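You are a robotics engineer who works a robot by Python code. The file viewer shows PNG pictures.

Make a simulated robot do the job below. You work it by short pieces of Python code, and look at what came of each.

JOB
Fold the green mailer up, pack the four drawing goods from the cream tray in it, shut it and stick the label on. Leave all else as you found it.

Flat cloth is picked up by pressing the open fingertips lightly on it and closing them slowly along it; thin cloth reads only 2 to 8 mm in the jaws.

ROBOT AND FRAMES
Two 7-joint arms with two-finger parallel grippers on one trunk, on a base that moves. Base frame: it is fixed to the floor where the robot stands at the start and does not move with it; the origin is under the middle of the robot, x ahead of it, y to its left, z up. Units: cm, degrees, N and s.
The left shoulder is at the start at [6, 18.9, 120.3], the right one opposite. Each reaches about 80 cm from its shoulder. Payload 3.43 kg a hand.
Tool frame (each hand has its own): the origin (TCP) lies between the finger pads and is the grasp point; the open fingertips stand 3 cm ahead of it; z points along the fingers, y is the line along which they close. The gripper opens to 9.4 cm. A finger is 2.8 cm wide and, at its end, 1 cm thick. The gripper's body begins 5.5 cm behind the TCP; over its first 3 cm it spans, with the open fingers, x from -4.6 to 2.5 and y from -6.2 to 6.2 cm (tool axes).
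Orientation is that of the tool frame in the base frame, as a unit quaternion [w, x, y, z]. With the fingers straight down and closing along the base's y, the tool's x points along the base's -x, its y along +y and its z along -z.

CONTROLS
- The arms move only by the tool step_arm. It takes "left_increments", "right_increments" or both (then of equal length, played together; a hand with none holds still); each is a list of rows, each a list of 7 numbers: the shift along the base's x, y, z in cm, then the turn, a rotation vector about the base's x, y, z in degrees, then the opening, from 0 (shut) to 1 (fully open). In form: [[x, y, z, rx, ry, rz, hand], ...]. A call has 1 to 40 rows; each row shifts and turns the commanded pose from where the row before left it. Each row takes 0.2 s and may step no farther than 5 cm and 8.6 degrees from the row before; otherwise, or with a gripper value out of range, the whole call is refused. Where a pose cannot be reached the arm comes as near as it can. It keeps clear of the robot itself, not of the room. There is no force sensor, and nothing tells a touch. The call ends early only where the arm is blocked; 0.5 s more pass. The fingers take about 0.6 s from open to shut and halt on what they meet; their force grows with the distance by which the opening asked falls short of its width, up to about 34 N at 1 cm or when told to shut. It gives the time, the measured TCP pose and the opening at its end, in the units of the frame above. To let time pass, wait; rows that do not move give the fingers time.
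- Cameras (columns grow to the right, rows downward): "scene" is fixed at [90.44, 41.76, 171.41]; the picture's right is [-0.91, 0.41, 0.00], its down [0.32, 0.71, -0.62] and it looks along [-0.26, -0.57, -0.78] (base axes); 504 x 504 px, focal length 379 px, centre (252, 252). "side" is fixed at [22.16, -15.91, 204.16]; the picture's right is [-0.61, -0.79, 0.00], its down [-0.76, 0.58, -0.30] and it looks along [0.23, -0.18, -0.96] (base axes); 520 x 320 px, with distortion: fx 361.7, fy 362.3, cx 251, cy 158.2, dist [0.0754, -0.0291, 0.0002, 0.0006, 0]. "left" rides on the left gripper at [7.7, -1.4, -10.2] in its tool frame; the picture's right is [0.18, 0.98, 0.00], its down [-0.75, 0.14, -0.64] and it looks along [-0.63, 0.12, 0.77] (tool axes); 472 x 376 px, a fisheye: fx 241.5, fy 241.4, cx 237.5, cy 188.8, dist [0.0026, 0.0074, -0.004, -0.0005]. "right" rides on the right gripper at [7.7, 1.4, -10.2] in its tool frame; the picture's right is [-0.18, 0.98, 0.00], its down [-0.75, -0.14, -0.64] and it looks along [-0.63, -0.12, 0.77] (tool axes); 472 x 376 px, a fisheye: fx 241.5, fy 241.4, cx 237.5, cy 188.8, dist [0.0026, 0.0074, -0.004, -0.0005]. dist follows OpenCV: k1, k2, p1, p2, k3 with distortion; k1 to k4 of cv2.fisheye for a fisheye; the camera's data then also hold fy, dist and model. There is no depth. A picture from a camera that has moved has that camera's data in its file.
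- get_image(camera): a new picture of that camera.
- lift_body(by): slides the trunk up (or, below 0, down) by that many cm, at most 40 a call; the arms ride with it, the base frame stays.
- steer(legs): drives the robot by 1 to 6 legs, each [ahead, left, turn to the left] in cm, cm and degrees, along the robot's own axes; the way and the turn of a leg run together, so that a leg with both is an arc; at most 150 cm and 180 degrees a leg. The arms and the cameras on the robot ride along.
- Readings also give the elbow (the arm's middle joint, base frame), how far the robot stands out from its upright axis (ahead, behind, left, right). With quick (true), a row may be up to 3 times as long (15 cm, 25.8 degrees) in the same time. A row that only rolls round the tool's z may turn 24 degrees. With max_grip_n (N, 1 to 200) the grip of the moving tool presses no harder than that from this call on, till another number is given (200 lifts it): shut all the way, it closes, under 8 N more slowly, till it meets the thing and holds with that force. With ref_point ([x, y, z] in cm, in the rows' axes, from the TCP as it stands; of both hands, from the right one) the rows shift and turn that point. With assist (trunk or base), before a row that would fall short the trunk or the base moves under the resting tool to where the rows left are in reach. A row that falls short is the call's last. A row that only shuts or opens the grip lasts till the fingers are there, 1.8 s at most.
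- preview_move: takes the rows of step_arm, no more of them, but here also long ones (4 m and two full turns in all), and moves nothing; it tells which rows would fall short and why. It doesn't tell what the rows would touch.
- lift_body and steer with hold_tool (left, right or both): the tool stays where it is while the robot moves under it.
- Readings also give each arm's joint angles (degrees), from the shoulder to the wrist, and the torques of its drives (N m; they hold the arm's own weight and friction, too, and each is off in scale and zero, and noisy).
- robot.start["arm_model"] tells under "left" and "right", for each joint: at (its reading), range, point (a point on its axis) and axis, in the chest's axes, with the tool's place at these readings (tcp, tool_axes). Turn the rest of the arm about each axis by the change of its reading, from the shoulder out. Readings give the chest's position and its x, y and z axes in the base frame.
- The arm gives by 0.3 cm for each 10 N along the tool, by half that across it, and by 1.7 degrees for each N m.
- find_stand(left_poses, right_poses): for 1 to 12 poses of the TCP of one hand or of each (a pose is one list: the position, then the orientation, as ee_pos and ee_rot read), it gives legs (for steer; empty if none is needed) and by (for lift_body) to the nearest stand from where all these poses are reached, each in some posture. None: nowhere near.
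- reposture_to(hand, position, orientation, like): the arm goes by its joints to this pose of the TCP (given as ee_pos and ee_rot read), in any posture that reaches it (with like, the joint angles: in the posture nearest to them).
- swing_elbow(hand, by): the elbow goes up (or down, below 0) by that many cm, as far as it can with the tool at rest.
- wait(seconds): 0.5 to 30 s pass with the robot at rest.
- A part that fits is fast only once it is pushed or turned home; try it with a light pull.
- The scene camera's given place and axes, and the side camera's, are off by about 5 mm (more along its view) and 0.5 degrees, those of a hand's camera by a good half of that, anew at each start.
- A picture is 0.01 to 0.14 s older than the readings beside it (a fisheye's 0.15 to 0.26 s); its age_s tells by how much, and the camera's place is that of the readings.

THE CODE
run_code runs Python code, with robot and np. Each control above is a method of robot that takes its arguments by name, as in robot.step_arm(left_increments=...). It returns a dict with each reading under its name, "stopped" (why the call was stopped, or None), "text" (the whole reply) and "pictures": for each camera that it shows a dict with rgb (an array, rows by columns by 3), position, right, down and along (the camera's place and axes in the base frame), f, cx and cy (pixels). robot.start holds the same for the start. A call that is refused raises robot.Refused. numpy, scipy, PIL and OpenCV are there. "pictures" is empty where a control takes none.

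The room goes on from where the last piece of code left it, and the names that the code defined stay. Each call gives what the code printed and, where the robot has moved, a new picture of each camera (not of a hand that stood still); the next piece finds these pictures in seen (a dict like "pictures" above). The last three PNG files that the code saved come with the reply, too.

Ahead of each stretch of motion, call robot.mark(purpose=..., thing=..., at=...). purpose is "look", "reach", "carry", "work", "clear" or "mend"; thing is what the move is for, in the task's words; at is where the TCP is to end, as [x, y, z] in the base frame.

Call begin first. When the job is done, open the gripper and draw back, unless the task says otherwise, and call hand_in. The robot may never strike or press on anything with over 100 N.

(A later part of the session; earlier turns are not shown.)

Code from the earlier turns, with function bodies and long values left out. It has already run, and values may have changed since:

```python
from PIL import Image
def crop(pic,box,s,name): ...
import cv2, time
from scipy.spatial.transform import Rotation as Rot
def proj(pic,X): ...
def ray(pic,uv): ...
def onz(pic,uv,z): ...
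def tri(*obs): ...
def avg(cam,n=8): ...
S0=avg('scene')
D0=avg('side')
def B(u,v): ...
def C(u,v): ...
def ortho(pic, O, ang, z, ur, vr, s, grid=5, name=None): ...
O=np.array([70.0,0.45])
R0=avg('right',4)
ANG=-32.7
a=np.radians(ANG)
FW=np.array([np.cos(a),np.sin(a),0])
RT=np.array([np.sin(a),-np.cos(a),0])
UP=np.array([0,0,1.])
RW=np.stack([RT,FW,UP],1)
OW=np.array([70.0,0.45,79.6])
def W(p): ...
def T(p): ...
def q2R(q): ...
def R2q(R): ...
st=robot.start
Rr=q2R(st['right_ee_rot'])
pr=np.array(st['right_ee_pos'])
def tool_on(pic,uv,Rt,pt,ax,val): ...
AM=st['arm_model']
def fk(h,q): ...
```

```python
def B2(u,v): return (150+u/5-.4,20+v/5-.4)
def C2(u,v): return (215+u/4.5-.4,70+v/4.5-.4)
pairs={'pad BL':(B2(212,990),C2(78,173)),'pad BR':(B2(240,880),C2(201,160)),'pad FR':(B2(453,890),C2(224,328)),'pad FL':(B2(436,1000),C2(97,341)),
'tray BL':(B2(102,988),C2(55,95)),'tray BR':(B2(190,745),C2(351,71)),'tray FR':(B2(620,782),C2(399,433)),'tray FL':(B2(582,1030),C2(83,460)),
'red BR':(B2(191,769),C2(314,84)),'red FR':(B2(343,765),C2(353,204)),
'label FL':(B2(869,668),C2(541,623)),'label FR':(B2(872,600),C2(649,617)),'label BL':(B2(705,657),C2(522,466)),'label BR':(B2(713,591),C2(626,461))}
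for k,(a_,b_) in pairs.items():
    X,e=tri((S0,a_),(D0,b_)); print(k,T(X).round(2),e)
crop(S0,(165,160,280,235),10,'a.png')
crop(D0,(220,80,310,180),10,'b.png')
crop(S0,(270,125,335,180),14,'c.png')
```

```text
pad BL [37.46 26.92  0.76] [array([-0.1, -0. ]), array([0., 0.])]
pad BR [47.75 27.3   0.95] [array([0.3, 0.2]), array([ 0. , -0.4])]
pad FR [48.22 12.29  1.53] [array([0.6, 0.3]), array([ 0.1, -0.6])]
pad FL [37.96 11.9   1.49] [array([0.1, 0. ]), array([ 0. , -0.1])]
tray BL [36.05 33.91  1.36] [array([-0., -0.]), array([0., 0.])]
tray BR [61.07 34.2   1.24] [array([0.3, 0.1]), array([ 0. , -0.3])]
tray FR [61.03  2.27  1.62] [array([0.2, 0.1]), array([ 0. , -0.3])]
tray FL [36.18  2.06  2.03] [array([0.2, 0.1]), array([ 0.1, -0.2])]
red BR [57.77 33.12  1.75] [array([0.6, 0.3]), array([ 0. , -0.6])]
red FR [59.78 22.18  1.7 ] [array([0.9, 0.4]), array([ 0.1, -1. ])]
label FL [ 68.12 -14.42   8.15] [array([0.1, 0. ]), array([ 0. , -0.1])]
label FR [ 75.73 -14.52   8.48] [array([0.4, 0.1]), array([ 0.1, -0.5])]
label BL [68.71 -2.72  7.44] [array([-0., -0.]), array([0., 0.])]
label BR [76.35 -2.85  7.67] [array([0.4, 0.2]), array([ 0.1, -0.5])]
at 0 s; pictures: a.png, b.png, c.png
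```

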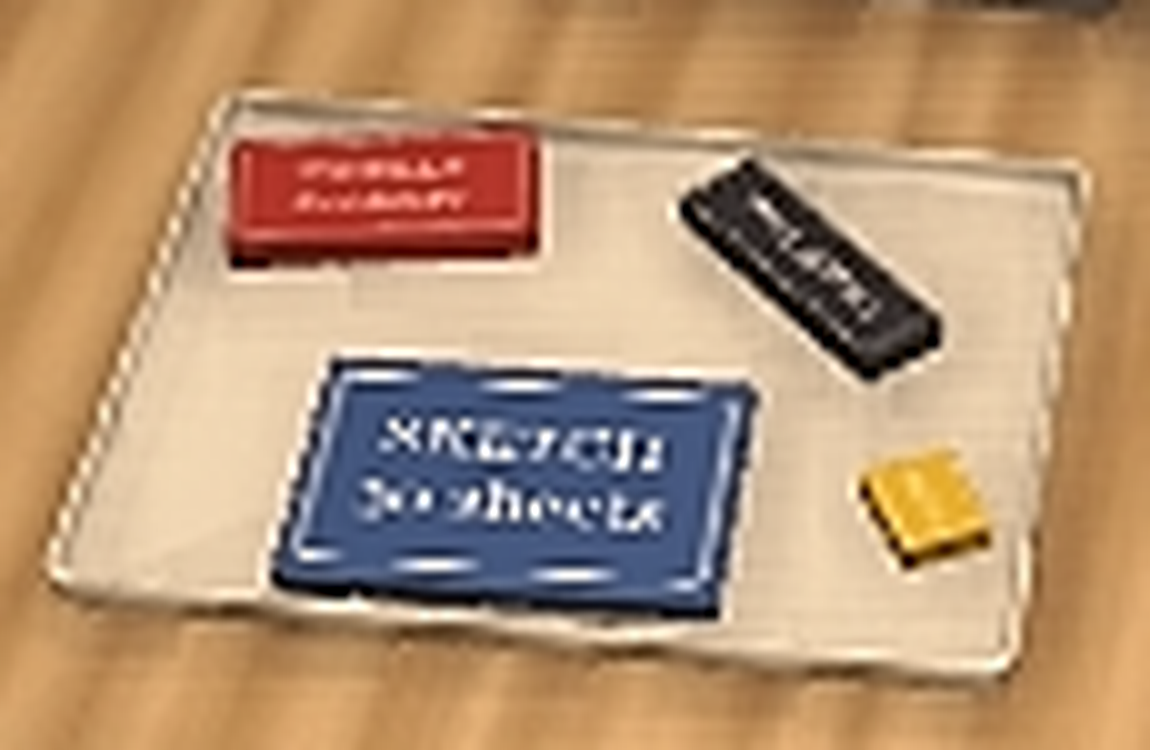

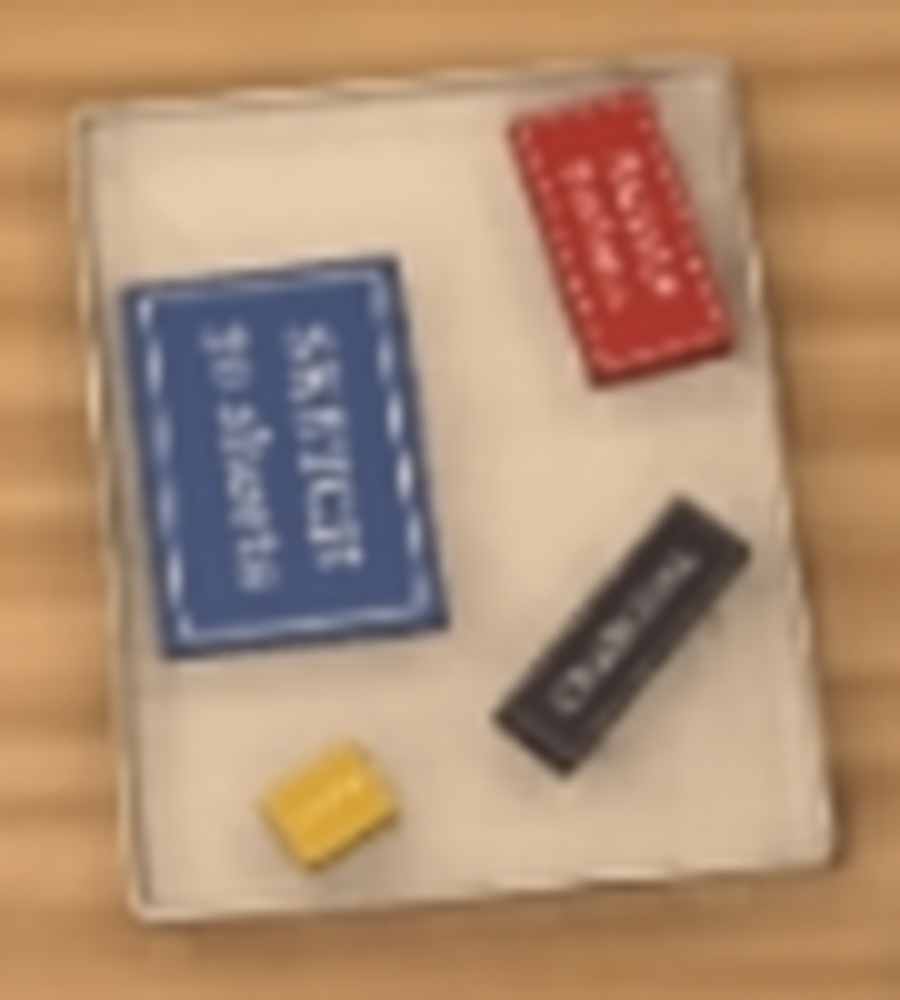

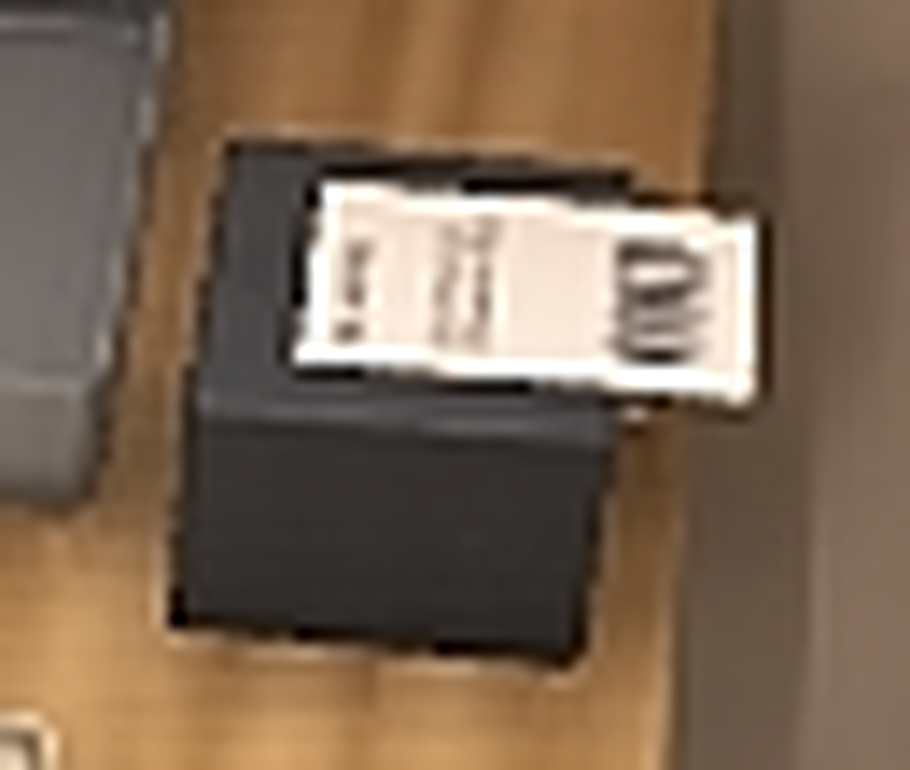

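```python
lib=r'''
import numpy as np, cv2
from scipy.spatial.transform import Rotation as Rot, Slerp
from scipy.optimize import least_squares
def Rx(d): return Rot.from_euler('x',d,degrees=True).as_matrix()
def Ry(d): return Rot.from_euler('y',d,degrees=True).as_matrix()
def Rz(d): return Rot.from_euler('z',d,degrees=True).as_matrix()
def H(R=np.eye(3),p=(0,0,0)):
    M=np.eye(4); M[:3,:3]=R; M[:3,3]=p; return M
def about(R,p):
    p=np.array(p,float); return H(R,p-R@p)
def ap(M,X): return np.array(X,float)@M[:3,:3].T+M[:3,3]
def unit(v): v=np.array(v,float); return v/np.linalg.norm(v)
def ori(z,x):
    z=unit(z); x=np.array(x,float); x=unit(x-z*(x@z)); return np.stack([x,np.cross(z,x),z],1)
def tip(p,R): return H(R,np.array(p,float)-3*R[:,2])     # TCP pose from fingertip point
HB=7.7; HU=11.85; HW=11.55
def boxmodel(s):
    g=lambda k:s.get(k,0.)
    B=s.get('B',np.eye(4)); out={}
    def add(n,M,poly): out[n]=(M,ap(M,[(u,v,0) for u,v in poly]))
    def rect(u0,u1,v0,v1): return [(u0,v0),(u1,v0),(u1,v1),(u0,v1)]
    add('base',B,rect(-HU,HU,-HB,HB))
    F=B@about(Rx(-g('f')),(0,-HB,0)); add('front',F,rect(-HW,HW,-15.5,-HB))
    K=B@about(Rx(g('b')),(0,HB,0)); add('back',K,rect(-HW,HW,HB,15.6))
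    L=K@about(Rx(g('l')),(0,15.6,0)); add('lid',L,rect(-10.75,10.75,15.6,30.7))
    Tk=L@about(Rx(g('t')),(0,30.7,0)); add('tuck',Tk,[(-10.35,30.7),(10.35,30.7),(10.35,35.9),(9.7,37.3),(8.3,37.9),(-8.3,37.9),(-9.7,37.3),(-10.35,35.9)])
    for n,e in (('R',1),('L',-1)):
        m=lambda poly:[(e*u,v) for u,v in poly]
        add('ef'+n,F@about(Ry(-e*g('ef'+n)),(e*HW,0,0)),m([(HW,-8.1),(18.9,-8.1),(18.9,-13.8),(16.3,-15.1),(HW,-15.35)]))
        add('eb'+n,K@about(Ry(-e*g('eb'+n)),(e*HW,0,0)),m([(HW,8.1),(18.9,8.1),(18.9,13.8),(16.3,15.1),(HW,15.35)]))
        add('w'+n,L@about(Ry(-e*g('w'+n)),(e*10.75,0,0)),m([(10.75,15.9),(13,16.6),(15,18.2),(16.6,20.2),(17.75,22.3),(17.75,27.6),(10.75,29.9)]))
        O=B@about(Ry(-e*g('o'+n)),(e*HU,0,0)); add('o'+n,O,m(rect(HU,19.85,-HB,HB)))
        Rm=O@about(Ry(-e*g('r'+n)),(e*19.85,0,0)); add('r'+n,Rm,m(rect(19.85,20.6,-7.35,7.35)))
        I=Rm@about(Ry(-e*g('i'+n)),(e*20.6,0,0)); add('i'+n,I,m([(20.6,-7.35),(28.2,-7.15),(28.2,7.15),(20.6,7.35)]))
    return out
def handboxes(h,g):
    cy=1.4 if h=='right' else -1.4; o=g/2
    return {'f+':((-1.4,1.4),(o,o+1),(0,3)),'f-':((-1.4,1.4),(-o-1,-o),(0,3)),
     'F+':((-1.4,1.4),(o,o+1.45),(-5.5,0)),'F-':((-1.4,1.4),(-o-1.45,-o),(-5.5,0)),
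     'body':((-2.5,2.5),(-6.2,6.2),(-10.5,-5.5)),'motor':((-4.6,-2.5),(-3,3),(-11,-5.5)),
     'wrist':((-4,4),(-4,4),(-24.5,-10.5)),'cam':((6.6,10.8),(cy-2,cy+2),(-13.4,-9)),'stalk':((4,7),(cy-1,cy+1),(-14,-11))}
def boxdist(b,X):
    c=np.array([(a+d)/2 for a,d in b]); e=np.array([(d-a)/2 for a,d in b]); q=np.abs(X-c)-e
    return np.linalg.norm(np.maximum(q,0),axis=1)+np.minimum(q.max(1),0)
def polypts(Pn,step=0.5):
    out=[]
    for i in range(1,len(Pn)-1):
        a,b,c=Pn[0],Pn[i],Pn[i+1]; n=int(max(np.linalg.norm(b-a),np.linalg.norm(c-a),np.linalg.norm(c-b))/step)+1
        I,J=np.meshgrid(np.arange(n+1),np.arange(n+1)); k=I+J<=n
        out.append(a+np.outer(I[k]/n,b-a)+np.outer(J[k]/n,c-a))
    return np.concatenate(out)
def corners(b): return np.array([(x,y,z) for x in b[0] for y in b[1] for z in b[2]],float)
def surf(b,step=1.):
    ax=[np.linspace(a,d,int((d-a)/step)+2) for a,d in b]; G=np.stack(np.meshgrid(*ax,indexing='ij'),-1).reshape(-1,3)
    return G[np.abs(boxdist(b,G))<1e-6]
def clear_box(h,M,g,s,thr=1.0):
    Mi=np.linalg.inv(M); res=[]; hb=handboxes(h,g)
    for n,(_,Pn) in boxmodel(s).items():
        X=ap(Mi,polypts(Pn))
        for k,b in hb.items():
            d=boxdist(b,X).min()
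            if d<thr: res.append((k,n,round(float(d),1)))
    for k,b in hb.items():
        X=ap(M,surf(b)); X=X[(X[:,1]>-12.8)&(X[:,0]>-23.7)&(X[:,2]>-9)]
        if len(X) and X[:,2].min()<thr: res.append((k,'table',round(float(X[:,2].min()),1)))
    return res
def clear_hands(ML,gl,MR,gr):
    X=np.concatenate([surf(b) for b in handboxes('right',gr).values()]); X=ap(np.linalg.inv(ML)@MR,X)
    return round(float(min(boxdist(b,X).min() for b in handboxes('left',gl).values())),1)
'''
open('lib.py','w').write(lib); exec(lib)
HT=H(RW,OW)   # table frame -> base frame
for uv in [(318,195),(340,255),(400,340),(480,405),(345,140),(390,235),(470,340),(560,420)]:
    p=(325+uv[0]/3.6,100+uv[1]/3.6); print(uv,onz(S0,p,109).round(1),onz(S0,p,103).round(1),onz(S0,p,99).round(1))
def chestH(u,v,phi,lift=0):   # chest pose in table frame; phi = heading left of +v
    return H(Rz(90+phi),(u,v,120.37-79.6+lift))
def ik(h,M,Ch,q0,wq=0.002):
    Mc=np.linalg.inv(Ch)@M; rg=np.array(AM[h]['range']); lo=rg[:,0]+1; hi=rg[:,1]-1; q0=np.clip(q0,lo+.01,hi-.01)
    def f(q):
        p,R,_,_=fk(h,q); return np.r_[p-Mc[:3,3],20*Rot.from_matrix(R@Mc[:3,:3].T).as_rotvec(),wq*(q-q0)]
    r=least_squares(f,q0,bounds=(lo,hi),max_nfev=60); return r.x,np.linalg.norm(r.fun[:6])
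```

```text
(318, 195) [ 17.3 -15.8 109. ] [ 10.2 -21.3 103. ] [  5.5 -25.   99. ]
(340, 255) [ 20.3  -9.7 109. ] [ 13.6 -14.7 103. ] [  9.1 -18.   99. ]
(400, 340) [ 22.5  -1.1 109. ] [ 15.9  -5.3 103. ] [11.6 -8.  99. ]
(480, 405) [ 22.    5.7 109. ] [ 15.4   2.2 103. ] [11.  -0.1 99. ]
(345, 140) [ 10.9 -20.4 109. ] [  3.3 -26.3 103. ] [ -1.8 -30.3  99. ]
(390, 235) [ 15.6 -10.  109. ] [  8.4 -15.  103. ] [  3.6 -18.3  99. ]
(470, 340) [ 18.2   0.8 109. ] [ 11.3  -3.1 103. ] [ 6.7 -5.8 99. ]
(560, 420) [ 18.3   8.8 109. ] [ 11.4   5.6 103. ] [ 6.8  3.5 99. ]
at 0 s; pictures: none, as the robot has not moved
```

```python
def Lflat(psi,u=-5,vt=None):
    if vt is None: vt=-13.2-1.4*np.sin(np.radians(psi))
    s_,c_=np.sin(np.radians(psi)),np.cos(np.radians(psi))
    return tip((u,vt,0.2),ori((s_,c_,0),(c_,-s_,0)))
def Lpose(G,phi,th=0,dv=0):
    Bm=H(p=(0,dv,0))@about(Rx(-th),(0,HB,0))
    return Bm@about(Rx(-(phi-th)),(0,-HB,0))@G
def side(e,p,pitch,yaw=0):   # hand from side e, pointing inward and down
    c,s_=np.cos(np.radians(pitch)),np.sin(np.radians(pitch))
    return tip(p,Rz(-e*yaw)@ori((-e*c,0,-s_),(0,-1,0)))
def chestclear(h,q,Mc):
    p,R,pts,_=fk(h,q); X=np.concatenate([np.linspace(pts[3],pts[5],8),np.linspace(pts[5],p+R@[0,0,-8],4)])
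    d=boxdist(((-12,10),(-18,18),(-22,-12)),X*[1,1,1]); 
    dx=np.linalg.norm(np.maximum(np.abs(X[:,:2]-[-1,0])-[11,18],0),axis=1)-8; dz=np.maximum(X[:,2]+12,-22-X[:,2])
    return (np.hypot(np.maximum(dx,0),np.maximum(dz,0))+np.minimum(np.maximum(dx,dz),0)).min()-4.5
def run_ik(h,poses,Ch,q=None,n=4,show=True):
    q=np.array(st[h+'_joint angles'] if q is None else q,float); prev=None; out=[]
    for nm,M in poses:
        if prev is not None:
            sl=Slerp([0,1],Rot.from_matrix([prev[:3,:3],M[:3,:3]]))
            for t in np.linspace(0,1,n+1)[1:-1]: q,e=ik(h,H(sl(t).as_matrix(),prev[:3,3]*(1-t)+M[:3,3]*t),Ch,q)
        q,e=ik(h,M,Ch,q); prev=M; out.append((nm,round(e,1),round(chestclear(h,q,None),1),q.round().astype(int).tolist()))
        if show: print('  ',h,*out[-1])
    return out
for psi,xs in ((45,1),(45,-1)):
  G=Lflat(psi); 
  if xs<0: G=G@H(Rz(180))
  dv=-4
  for S_ in [(5,-42,0,0),(8,-46,10,0)]:
    Ch=chestH(*S_); print(psi,xs,S_)
    run_ik('left',[('pre',G@H(p=(0,0,-4))),('g',G),('30',Lpose(G,30,0,-2)),('60',Lpose(G,60,0,dv)),('t25',Lpose(G,90,25,dv)),('t70',Lpose(G,95,70,dv)),('t110',Lpose(G,100,110,dv)),('t50',Lpose(G,100,50,dv)),('ob',Lpose(G,118,0,dv))],Ch)
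    if xs>0: run_ik('right',[('press',side(1,(13,23+dv,0),60)),('earb',side(1,(17,9.5+dv,4),40)),('earb2',side(1,(9,2.3+dv,4),40)),('earf',side(1,(17,-9.5+dv,4),40)),('under',side(1,(26,dv,1),40)),('top',side(1,(12,dv,14),50)),('sq',side(1,(11,dv,2),90))],Ch)
```

```text
45 1 (5, -42, 0, 0)
   left pre 3.3 7.6 [94, 124, -12, 116, 59, 54, -130]
   left g 5.1 6.6 [95, 129, -12, 117, 64, 54, -136]
   left 30 3.7 1.7 [71, 92, 21, 120, 90, 54, -127]
   left 60 0.0 -0.5 [31, 20, 90, 85, 98, 53, -59]
   left t25 0.0 9.4 [17, 21, 54, 101, 70, 46, 5]
   left t70 0.1 19.3 [12, 49, -9, 120, 57, 54, 32]
   left t110 3.7 26.5 [7, 58, -12, 99, 52, 54, 52]
   left t50 0.0 16.0 [13, 52, -10, 125, 57, 52, 29]
   left ob 0.0 15.7 [12, 76, -7, 108, 51, 53, 40]
   right press 0.6 16.2 [1, 99, -12, 44, 38, 54, -24]
   right earb 0.6 20.2 [15, 83, -12, 93, 64, 54, -71]
   right earb2 0.0 16.9 [5, 77, -6, 110, 86, 50, -91]
   right earf 0.0 7.9 [26, 74, 3, 124, 83, 44, -117]
   right under 0.0 19.2 [32, 85, -8, 99, 55, 53, -84]
   right top 0.0 15.5 [6, 54, -8, 129, 79, 41, -83]
   right sq 0.0 14.8 [-22, 67, -9, 119, 3, 3, 19]
45 1 (8, -46, 10, 0)
   left pre 9.8 6.7 [81, 120, -12, 122, 71, 54, -137]
   left g 11.8 5.9 [93, 133, -12, 117, 67, 54, -142]
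   left 30 5.9 3.4 [19, 26, 94, 66, 101, 54, -72]
   left 60 0.0 5.6 [16, 20, 89, 70, 90, 52, -39]
   left t25 0.0 16.5 [7, 25, 58, 78, 58, 53, 23]
   left t70 2.2 25.0 [2, 55, -12, 107, 53, 54, 41]
   left t110 6.1 26.3 [-2, 64, -12, 84, 50, 54, 58]
   left t50 1.7 22.0 [3, 57, -12, 112, 52, 54, 39]
   left ob 2.6 20.2 [2, 79, -12, 100, 47, 54, 49]
   right press 0.9 16.1 [9, 101, -12, 41, 37, 54, -22]
   right earb 0.5 20.6 [22, 84, -12, 91, 66, 54, -70]
   right earb2 0.0 17.5 [12, 77, -6, 108, 87, 50, -89]
   right earf 0.0 8.6 [32, 73, 3, 124, 87, 45, -117]
   right under 0.0 19.5 [39, 84, -8, 99, 57, 52, -85]
   right top 0.0 16.5 [13, 54, -8, 128, 80, 41, -81]
   right sq 0.0 17.1 [-14, 68, -9, 116, 1, 6, 23]
45 -1 (5, -42, 0, 0)
   left pre 0.0 7.4 [77, 101, 34, 81, -116, -72, -122]
   left g 0.0 5.4 [56, 102, 36, 81, -98, -83, -128]
   left 30 0.0 0.7 [50, 80, 40, 107, -80, -70, -118]
   left 60 0.0 -0.5 [31, 63, 32, 125, -66, -59, -86]
   left t25 0.0 9.4 [17, 51, 6, 131, -99, -43, -10]
   left t70 0.0 19.4 [12, 48, -7, 118, -123, -54, 32]
   left t110 0.0 26.3 [9, 66, -14, 86, -133, -69, 58]
   left t50 0.0 16.0 [13, 49, -3, 122, -123, -52, 29]
   left ob 0.0 15.7 [12, 73, -1, 105, -130, -53, 40]
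45 -1 (8, -46, 10, 0)
   left pre 0.0 7.1 [42, 95, 38, 73, -97, -87, -116]
   left g 0.0 6.3 [28, 95, 39, 73, -84, -93, -116]
   left 30 0.0 3.8 [26, 72, 41, 99, -75, -75, -100]
   left 60 0.0 6.6 [16, 57, 30, 113, -74, -55, -65]
   left t25 0.0 16.5 [7, 52, 7, 113, -114, -48, 10]
   left t70 0.0 26.1 [3, 54, -5, 96, -130, -63, 44]
   left t110 0.0 21.4 [0, 82, -14, 48, -137, -85, 72]
   left t50 0.0 22.9 [4, 53, 1, 99, -131, -61, 42]
   left ob 0.0 20.1 [3, 76, 2, 83, -137, -65, 54]
at 0 s; pictures: none, as the robot has not moved
```

```python
lib2=r'''
CMD={}; GR={'left':1.,'right':1.}; last=robot.start; LOG=[]
def meas(h,r=None):
    r=r or last; return np.linalg.inv(HT)@H(q2R(r[h+'_ee_rot']),r[h+'_ee_pos'])
def sync(hs=('left','right')):
    for h in hs: CMD[h]=meas(h)
def chest(r=None):
    r=r or last; return np.linalg.inv(HT)@H(np.array(r['chest axes']).T,r['chest position'])
def mix(A,B,t):
    rv=Rot.from_matrix(B[:3,:3]@A[:3,:3].T).as_rotvec()
    return H(Rot.from_rotvec(rv*t).as_matrix()@A[:3,:3],A[:3,3]*(1-t)+B[:3,3]*t)
def dist(A,B): return np.linalg.norm(A[:3,3]-B[:3,3]),np.degrees(Rot.from_matrix(B[:3,:3]@A[:3,:3].T).magnitude())
def rounded(K,it=3,cut=.25):
    K=list(K)
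    for _ in range(it):
        if len(K)<3: break
        N=[K[0]]
        for i in range(len(K)-1):
            (A,ga),(B,gb)=K[i],K[i+1]
            if i>0: N.append((mix(A,B,cut),ga+(gb-ga)*cut))
            if i<len(K)-2: N.append((mix(A,B,1-cut),gb+(ga-gb)*cut))
        N.append(K[-1]); K=N; cut=.25
    return K
def timed(K,v=3.5,w=7,n=None,ease=True):
    s=[0]
    for (A,ga),(B,gb) in zip(K,K[1:]):
        d,a=dist(A,B); s.append(s[-1]+max(d/v,a/w,abs(ga-gb)/.3,1e-6))
    s=np.array(s); N=n or int(np.ceil(s[-1]+(1.0 if ease else 0)))
    sp=np.ones(N)
    if ease and N>2: sp[0]=sp[-1]=.5
    out=[]
    for x in np.cumsum(sp)/sp.sum()*s[-1]:
        i=min(max(np.searchsorted(s,x-1e-9)-1,0),len(K)-2); t=min((x-s[i])/(s[i+1]-s[i]),1)
        out.append((mix(K[i][0],K[i+1][0],t),K[i][1]+(K[i+1][1]-K[i][1])*t))
    return out
def path(h,via,v=3.5,w=7,n=None,smooth=True,start=None,cut=.25):
    K=[start or (CMD[h],GR[h])]
    for x in via: K.append(x if isinstance(x,tuple) else (x,K[-1][1]))
    return timed(rounded(K,cut=cut) if smooth else K,v,w,n)
def rows(h,P,X=np.eye(4),A=None):
    A=HT@(CMD[h] if A is None else A); out=[]
    for M,g in P:
        Bm=HT@X@M
        out.append([*map(float,Bm[:3,3]-A[:3,3]),*map(float,np.degrees(Rot.from_matrix(Bm[:3,:3]@A[:3,:3].T).as_rotvec())),float(np.clip(g,0,1))]); A=Bm
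    return out
def pad(P,n,front=False,h=None):
    return ([(CMD[h],GR[h])]*(n-len(P))+P) if front else P+[P[-1]]*(n-len(P))
def prev(h,P,X=np.eye(4)):
    r=robot.preview_move(**{h+'_increments':rows(h,P,X)}); print(h,len(P),r['text'][:700]); return r
def report(hs=('left','right')):
    for h in hs:
        M=meas(h); d=M[:3,3]-CMD[h][:3,3]
        print(h,'tip',ap(M,(0,0,3)).round(2),'err',d.round(2),'%.1fdeg'%dist(M,CMD[h])[1],'open',last[h+'_opening'],'q',np.round(last[h+'_joint angles']).astype(int).tolist())
    print('t',last['t'],'chest',chest()[:3,3].round(1),'stopped',last['stopped'])
def go(L=None,R=None,quiet=False,**kw):
    global last
    Ps={h:P for h,P in (('left',L),('right',R)) if P}; n=max(map(len,Ps.values())); Ps={h:pad(P,n) for h,P in Ps.items()}
    k=int(np.ceil(n/40)); m=int(np.ceil(n/k))
    for i in range(0,n,m):
        last=robot.step_arm(**{h+'_increments':rows(h,P[i:i+m]) for h,P in Ps.items()},**kw); LOG.append(last)
        for h,P in Ps.items(): CMD[h],GR[h]=P[i:i+m][-1]
        if last['stopped']:
            print('STOPPED',last['text'][:900]); report(); sync(tuple(Ps)); raise RuntimeError('stopped')
    if not quiet: report(tuple(Ps))
def mark(purpose,thing,M): robot.mark(purpose=purpose,thing=thing,at=[round(float(x),1) for x in (HT@M)[:3,3]])
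def leg_to(u,v,phi):
    x,y,hd=last['robot x, y, heading']; tgt=W((u,v,0))[:2]; turn=ANG+90*0+phi-hd
    d=(Rz(-hd)[:2,:2]@(tgt-[x,y])); t=np.radians(turn)
    V=np.eye(2) if abs(t)<1e-4 else np.array([[np.sin(t),np.cos(t)-1],[1-np.cos(t),np.sin(t)]])/t
    return [*map(float,np.linalg.solve(V,d)),float(turn)]
'''
open('lib2.py','w').write(lib2); exec(lib2); sync()
S_=(5,-44,0,0); X=chest()@np.linalg.inv(chestH(*S_))
Xi=np.linalg.inv(X)
L0v=Xi@CMD['left']; print(L0v.round(2)); print((Xi@CMD['right']).round(2)); print(leg_to(5,-44,0))
for psi in (45,30):
    G=Lflat(psi)@H(Rz(180))
    print(G.round(2))
    Ch=chestH(*S_)
    run_ik('left',[('g',G),('30',Lpose(G,30,0,0)),('60',Lpose(G,60,0,-1)),('90',Lpose(G,90,0,-3)),('t25',Lpose(G,100,25,-3)),('t70',Lpose(G,100,70,-3)),('t110',Lpose(G,105,110,-3)),('t50',Lpose(G,105,50,-3)),('ob',Lpose(G,118,0,-3))],Ch,q=[40,100,36,80,-90,-85,-120])
    print(clear_box('left',G,2.5,{}),clear_box('left',Lpose(G,90),.3,{'f':90}))
```

```text
[[  0.    -1.    -0.   -20.17]
 [ -1.    -0.    -0.     5.96]
 [  0.     0.    -1.    18.56]
 [  0.     0.     0.     1.  ]]
[[  0.    -1.    -0.    20.57]
 [ -1.    -0.    -0.   -12.67]
 [  0.     0.    -1.    15.58]
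 [  0.     0.     0.     1.  ]]
[23.647487206149904, 27.86347769198904, -32.800000000000004]
[[ -0.71  -0.     0.71  -7.12]
 [  0.71   0.     0.71 -16.31]
 [ -0.     1.     0.     0.2 ]
 [  0.     0.     0.     1.  ]]
   left g 0.0 5.2 [47, 100, 37, 79, -91, -89, -126]
   left 30 0.0 1.6 [36, 77, 39, 105, -73, -77, -110]
   left 60 0.0 3.9 [23, 61, 28, 120, -67, -59, -74]
   left 90 0.0 11.2 [16, 61, 10, 119, -95, -43, -14]
   left t25 0.0 14.9 [13, 56, 1, 119, -117, -48, 20]
   left t70 0.0 23.6 [11, 54, -9, 106, -130, -61, 45]
   left t110 0.0 23.6 [8, 76, -16, 66, -137, -80, 70]
   left t50 0.0 20.2 [11, 53, -4, 110, -129, -58, 43]
   left ob 0.0 18.5 [11, 74, -1, 97, -132, -57, 46]
[] [('f+', 'front', 0.4), ('f-', 'front', -0.1), ('F+', 'front', 0.4), ('F-', 'front', -0.0)]
[[ -0.87  -0.     0.5   -6.5 ]
 [  0.5    0.     0.87 -16.5 ]
 [ -0.     1.     0.     0.2 ]
 [  0.     0.     0.     1.  ]]
   left g 0.0 2.5 [37, 104, 41, 79, -73, -106, -132]
   left 30 0.0 -2.2 [21, 79, 42, 111, -48, -99, -115]
   left 60 0.0 0.3 [10, 58, 27, 131, -39, -66, -82]
   left 90 0.0 11.0 [6, 58, 4, 128, -79, -30, -20]
   left t25 0.0 15.2 [5, 54, -8, 126, -123, -35, 33]
   left t70 0.0 23.9 [4, 52, -16, 110, -142, -52, 60]
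   left t110 0.0 24.3 [3, 76, -21, 66, -150, -77, 80]
   left t50 0.0 20.6 [4, 52, -11, 114, -141, -50, 58]
   left ob 0.0 18.9 [4, 73, -7, 102, -142, -49, 59]
[] [('f+', 'front', 0.4), ('f-', 'front', -0.1), ('F+', 'front', 0.5), ('F-', 'front', 0.3)]
at 0 s; pictures: none, as the robot has not moved
```

```python
def fkM(h,q,Ch):
    p,R,_,_=fk(h,q); U,_,Vt=np.linalg.svd(R); return Ch@H(U@Vt,p)
def jpath(h,qs,Ch,A,Bm,n=30):
    from scipy.interpolate import make_interp_spline
    qs=np.array(qs,float); sp=make_interp_spline(np.linspace(0,1,len(qs)),qs,k=min(2,len(qs)-1))
    E0=A@np.linalg.inv(fkM(h,qs[0],Ch)); E1=Bm@np.linalg.inv(fkM(h,qs[-1],Ch))
    return [mix(E0@fkM(h,sp(t),Ch),E1@fkM(h,sp(t),Ch),t) for t in np.linspace(0,1,n+1)],[sp(t) for t in np.linspace(0,1,n+1)]
G=Lflat(45)@H(Rz(180)); PRE=G@H(p=(0,0,-5))
Ch=chestH(*S_); qpre,e=ik('left',PRE,Ch,np.array([47,100,37,79,-91,-89,-126.])); print(qpre.round(),e)
q0=np.array(st['left_joint angles'])
for qm in ([35,50,25,92,-20,-30,-65],[40,55,25,95,-25,-35,-65]):
    Ms,qs=jpath('left',[q0,qm,qpre],Ch,L0v,PRE)
    for M,q in list(zip(Ms,qs))[::3]: print(ap(M,(0,0,3)).round(1),round(chestclear('left',q,None),1),clear_box('left',M,5,{},3))
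    P=timed([(M,1.) for M in Ms],4.8,8.4); print(len(P))
    r=prev('left',P,X)
print(r.keys())
```

```text
[  71.  100.   36.   79. -112.  -75. -121.] 0.0009957532848259294
[-20.2   6.   15.6] 26.3 []
[-24.2   9.   15.4] 25.6 []
[-29.4  10.7  14.9] 24.5 []
[-34.6  10.9  13.9] 23.2 []
[-38.7   9.9  11.9] 21.7 []
[-41.1   7.9   8.8] 20.0 []
[-40.8   4.9   4.7] 18.3 []
[-37.2   0.8   0.2] 16.5 []
[-30.1  -4.5  -3.3] 13.9 [('f+', 'iL', 0.3), ('F+', 'iL', 1.2)]
[-19.9 -10.7  -3.8] 10.6 [('f+', 'efL', 0.0), ('F+', 'efL', 1.0), ('f+', 'oL', 1.5), ('f+', 'rL', 1.6), ('f+', 'iL', 1.6), ('f+', 'table', -1.5), ('f-', 'table', -7.1), ('F+', 'table', -0.5)]
[ -8.5 -17.7   0.2] 7.4 [('f+', 'front', 3.0), ('f-', 'front', 2.6)]
22
left 22 every row is in reach
[-20.2   6.   15.6] 26.3 []
[-25.7   7.7  13.6] 24.8 []
[-31.5   8.   11.8] 23.2 []
[-36.5   7.1   9.8] 21.5 []
[-39.9   5.4   7.4] 19.9 []
[-40.9   3.1   4.5] 18.2 []
[-39.3   0.4   1.2] 16.7 []
[-34.9  -2.9  -1.9] 14.9 []
[-27.7  -6.8  -3.7] 12.4 [('f+', 'iL', -0.4), ('F+', 'iL', 0.6)]
[-18.5 -11.7  -3.2] 9.9 [('f+', 'efL', -0.5), ('F+', 'efL', 0.3), ('f+', 'oL', 2.1), ('f+', 'rL', 2.5), ('f+', 'iL', 2.7), ('f+', 'table', -1.0), ('f-', 'table', -6.6), ('F+', 'table', -0.0)]
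[ -8.5 -17.7   0.2] 7.4 [('f+', 'front', 3.0), ('f-', 'front', 2.6)]
21
left 21 every row is in reach
dict_keys(['stopped', 'text', 'every row is in reach', 'pictures'])
at 0 s; pictures: scene, side
```

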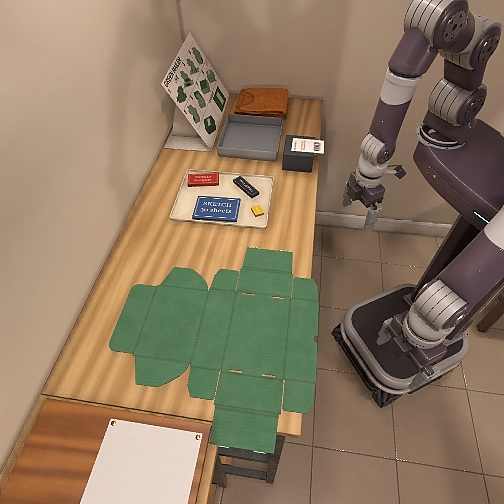

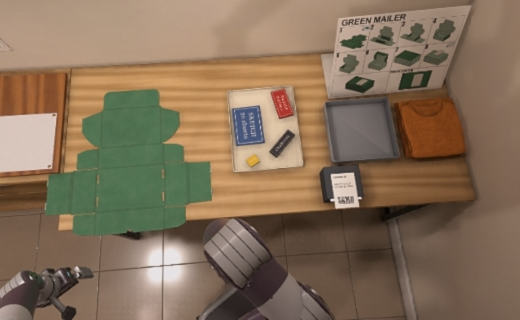

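```python
def Lapproach(A,PRE,Ch):
    q1,e=ik('left',PRE,Ch,qpre)
    Ms,qs=jpath('left',[q0,[30,50,25,95,-20,-30,-65],q1],Ch,A,PRE)
    t0=ap(A,(0,0,3)); t1=ap(PRE,(0,0,3)); out=[]
    c1=t0+[-2,-6,0]; c2=t1+[-8,-1,15]
    for M,t in zip(Ms,np.linspace(0,1,len(Ms))):
        p=(1-t)**3*t0+3*t*(1-t)**2*c1+3*t*t*(1-t)*c2+t**3*t1
        out.append((tip(p,M[:3,:3]),1-.6*min(1,t*1.5)))
    return out
K=Lapproach(L0v,PRE,Ch)
for M,g in K[::3]: print(ap(M,(0,0,3)).round(1),clear_box('left',M,g*9.4,{},3))
run_ik('left',[(i,M) for i,(M,g) in enumerate(K[::3])],Ch,n=3)
P=timed(K,4.5,8.4); print(len(P))
fold=[G]+[Lpose(G,f,0,-3*max(0,f-45)/45) for f in (20,40,60,75,90)]+[Lpose(G,100,t,-3) for t in (25,50,80,110,80,40)]+[Lpose(G,120,0,-3)]
r=prev('left',P[1::2]+[P[-1]]+[(M,0.) for M in fold],X)
```

```text
[-20.2   6.   15.6] []
[-20.5   3.8  15.5] []
[-20.5   1.1  15.4] []
[-20.   -2.   15.1] []
[-19.2  -5.3  14.5] []
[-18.1  -8.5  13.5] []
[-16.7 -11.5  12.1] []
[-15.  -14.2  10.1] []
[-13.  -16.2   7.6] []
[-10.9 -17.5   4.3] [('f-', 'front', 2.8), ('f-', 'efL', 2.8)]
[ -8.5 -17.7   0.2] [('f+', 'front', 2.4), ('f-', 'front', 2.1), ('f-', 'efL', 2.9)]
   left 0 0.0 26.3 [8, 45, 8, 91, 0, 36, -8]
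   left 1 0.0 22.8 [9, 35, 15, 105, 1, 14, -17]
   left 2 0.0 16.7 [8, 6, 58, 92, -30, 4, 5]
   left 3 0.0 10.8 [6, -17, 85, 88, -121, 7, 87]
   left 4 0.0 5.0 [3, -17, 82, 103, -158, 24, 113]
   left 5 0.5 -0.2 [0, -17, 86, 110, -163, 38, 108]
   left 6 1.9 -4.1 [-7, -17, 93, 113, -163, 51, 100]
   left 7 4.7 -5.2 [-15, -15, 94, 115, -163, 54, 94]
   left 8 9.3 -6.1 [-24, -11, 94, 114, -163, 54, 90]
   left 9 15.4 -7.7 [-33, 0, 94, 105, -163, 54, 88]
   left 10 22.6 -5.5 [-39, 22, 94, 82, -163, 54, 84]
21
left 24 left hand would fall short: row 5, 6, 7, 8, 9, 10, 11, 12, 13, 14, 15, 16, 17, 18, 19, 20, 21, 22, 23, 24 (row 5: joint 2, 5 at its end (1 is at the shoulder); short by 2.6 cm and 11.0 degrees; another posture of the arm reaches the last pose; with assist the robot looks for a place from which the rows are in reach)
at 0 s; pictures: scene, side
```

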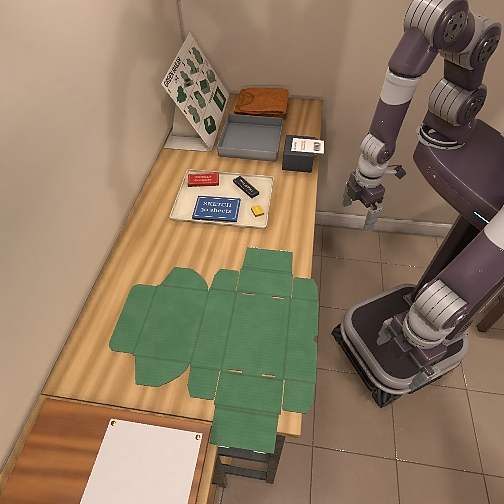

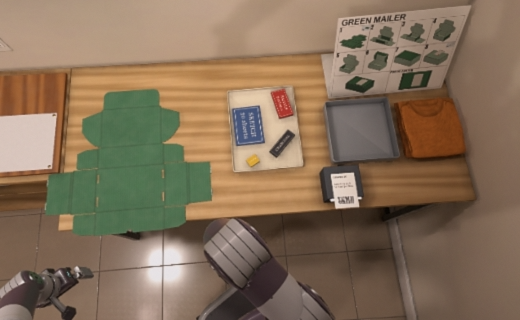

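```python
from scipy.optimize import minimize
from scipy.interpolate import BSpline
def fkv(h,Q):
    m=AM[h]; Q=np.atleast_2d(Q); n=len(Q); Rm=np.tile(np.eye(3),(n,1,1)); t=np.zeros((n,3)); pts=[]
    for i in range(7):
        p=np.array(m['point'][i]); k=unit(m['axis'][i]); pts.append(Rm@p+t)
        Kx=np.array([[0,-k[2],k[1]],[k[2],0,-k[0]],[-k[1],k[0],0]]); th=np.radians(Q[:,i]-m['at'][i])[:,None,None]
        Ri=np.eye(3)+np.sin(th)*Kx+(1-np.cos(th))*(Kx@Kx)
        t=t+np.einsum('nij,nj->ni',Rm,p-Ri@p); Rm=Rm@Ri
    return Rm@np.array(m['tcp'])+t, Rm@np.array(m['tool_axes']).T, np.stack(pts,1)
def spheres(h,g):
    cy=1.4 if h=='right' else -1.4; o=g/2+.6
    return np.array([(0,e*o,z,1.7) for e in(1,-1) for z in (2,0,-2,-4)]+[(0,y,-8,3.6) for y in (-4,0,4)]+[(-3,0,-8,3),(0,0,-14,4.2),(0,0,-20.5,5),(8.7,cy,-11.2,3)])
def optpath(h,qa,qb,Ch,obst,g=5,marg=2.5,nc=3,wq=.12):
    qa=np.array(qa,float); qb=np.array(qb,float); ts=np.linspace(0,1,31); N=nc+2
    kn=np.r_[[0]*3,np.linspace(0,1,N-2),[1]*3]; Bs=BSpline.design_matrix(ts,kn,3).toarray(); S=spheres(h,g); rg=np.array(AM[h]['range'])
    def Qs(x): return Bs@np.vstack([qa,x.reshape(nc,7),qb])
    def clr(Q):
        p,R,pts=fkv(h,Q); Xc=p[:,None]+np.einsum('nij,kj->nki',R,S[:,:3]); Xw=ap(Ch,Xc)
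        d=np.min([boxdist(b,Xw.reshape(-1,3)).reshape(len(Q),-1)-S[:,3] for b in obst],0)
        Fa=np.concatenate([Xc[:,-7:],pts[:,[3]]*.5+pts[:,[5]]*.5,pts[:,[3]]*.25+pts[:,[5]]*.75],1)
        dx=np.linalg.norm(np.maximum(np.abs(Fa[...,:2]-[-1,0])-[11,18],0),axis=-1)-8; dz=np.maximum(Fa[...,2]+12,-22-Fa[...,2])
        dc=np.hypot(np.maximum(dx,0),np.maximum(dz,0))+np.minimum(np.maximum(dx,dz),0)-4.5
        return p,R,d,dc
    _,_,de,dce=clr(np.array([qa,qb])); w=np.minimum(1,np.minimum(ts,1-ts)*6)[:,None]
    mg=np.minimum(marg,np.where(ts[:,None]<.5,de[0],de[1]))*(1-w)+marg*w
    def f(x):
        Q=Qs(x); p,R,d,dc=clr(Q); tp=p+3*R[:,:,2]
        return np.r_[np.diff(tp,axis=0).ravel(),wq*np.diff(Q,axis=0).ravel()*2,6*np.maximum(mg-d,0).ravel(),6*np.maximum(min(3,dce.min())-dc,0).ravel()]
    x0=np.linspace(qa,qb,N)[1:-1]; lo=np.tile(rg[:,0]+4,nc); hi=np.tile(rg[:,1]-4,nc)
    r=least_squares(f,np.clip(x0.ravel(),lo+.1,hi-.1),bounds=(lo,hi),max_nfev=80); Q=Qs(r.x); p,R,d,dc=clr(Q)
    print('clear',d.min().round(1),'chest',dc.min().round(1),'len',np.linalg.norm(np.diff(p+3*R[:,:,2],axis=0),axis=1).sum().round(1))
    return Q
def q2path(h,Q,Ch,A,Bm):
    F=[fkM(h,q,Ch) for q in Q]; out=[]
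    for M,t in zip(F,np.linspace(0,1,len(Q))):
        E=mix(np.linalg.inv(F[0])@A,np.linalg.inv(F[-1])@Bm,t); out.append(M@E)
    return out
TABLE=[((-23.7,118),(-12.9,49),(-9,.3)),((-29,29),(-15.6,38),(-.2,.4)),((-90,-23.7),(5,49),(-9,3))]
Q=optpath('left',q0,qpre,Ch,TABLE,g=5)
Ms=q2path('left',Q,Ch,L0v,PRE)
for M,q in list(zip(Ms,Q))[::3]: print(ap(M,(0,0,3)).round(1),q.round(),clear_box('left',M,5,{},2))
P=timed([(M,1.) for M in Ms],4.5,8.4); print(len(P))
r=prev('left',P+[(M,0.) for M in fold],X)
```

```text
clear 2.2 chest 7.5 len 59.3
[-20.2   6.   15.6] [ 8. 44.  8. 92.  0. 35. -8.] []
[-23.1   0.2  11.9] [ 10.  42.  13. 101. -13.  26. -20.] []
[-26.8  -5.3   8.6] [ 17.  43.  17. 107. -25.  18. -30.] []
[-30.  -10.7   5.2] [ 27.  45.  21. 110. -35.   9. -40.] []
[-31.7 -16.    2. ] [ 39.  49.  24. 111. -46.   0. -49.] []
[-31.3 -20.2  -1. ] [ 52.  54.  27. 110. -59.  -9. -60.] []
[-28.2 -22.6  -2.9] [ 63.  59.  30. 109. -74. -19. -72.] []
[-23.3 -22.8  -3.3] [ 72.  66.  32. 105. -90. -30. -85.] []
[-17.9 -21.4  -2.1] [  78.   75.   34.  100. -104.  -43.  -98.] []
[-12.9 -19.5  -0.4] [  78.   86.   35.   91. -112.  -58. -110.] []
[ -8.5 -17.7   0.2] [  71.  100.   36.   79. -112.  -75. -121.] []
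24
left 37 every row is in reach
at 0 s; pictures: scene, side
```

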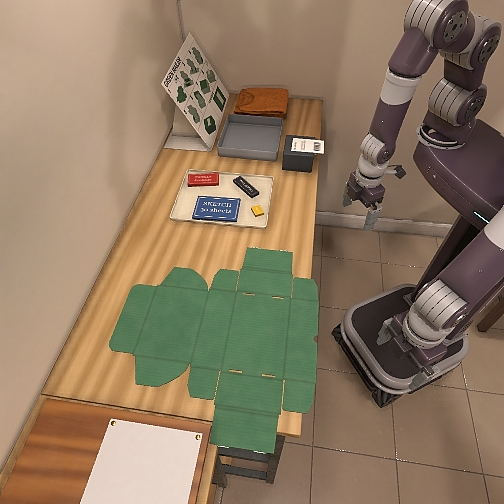

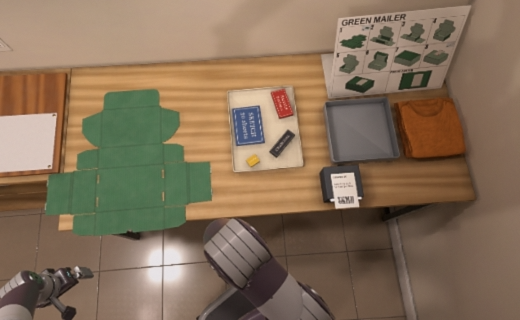

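```python
mark('reach','green mailer',L0v)
last=robot.steer(legs=[leg_to(5,-44,0)]); sync(); report(); print(last['robot x, y, heading'],last['stands out'])
```

```text
left tip [-19.19   6.71  15.49] err [0. 0. 0.] 0.0deg open 9.4 q [8, 44, 8, 92, 0, 36, -8]
right tip [ 21.18 -12.4   12.57] err [0. 0. 0.] 0.0deg open 9.4 q [-8, 19, 32, 124, 0, 4, 8]
t 2.8 chest [  5.2 -43.3  40.7] stopped None
[30.65, 19.49, -33.3] [54.8, 26.4, 31.5, 26.2]
at 3 s; pictures: scene, right, left, side
```

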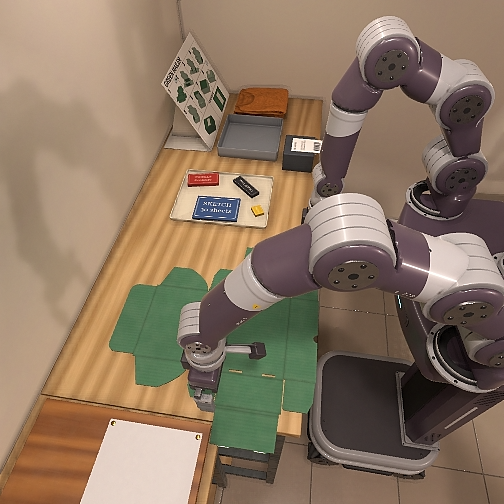

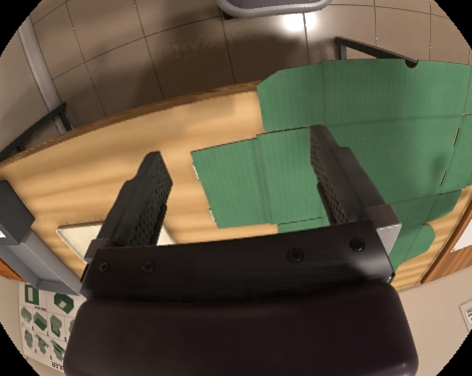

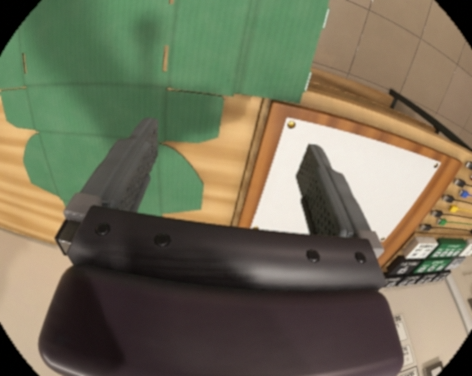

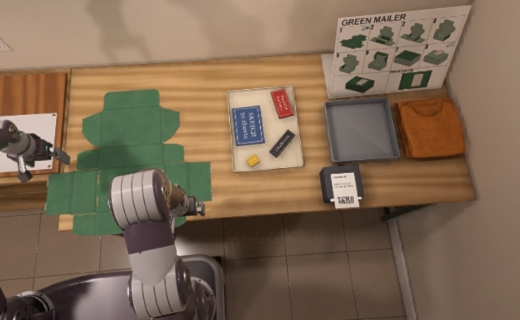

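```python
R1=avg('right',4); L1=avg('left',4)
ortho(R1,O,ANG,79.7,(-16,32),(-18,16),24,name='a.png')
ortho(L1,O,ANG,79.7,(-32,16),(-10,32),24,name='b.png');
crop(R1,(0,270,110,376),9,'c.png')
```

```text
at 3 s; pictures: a.png, b.png, c.png
```

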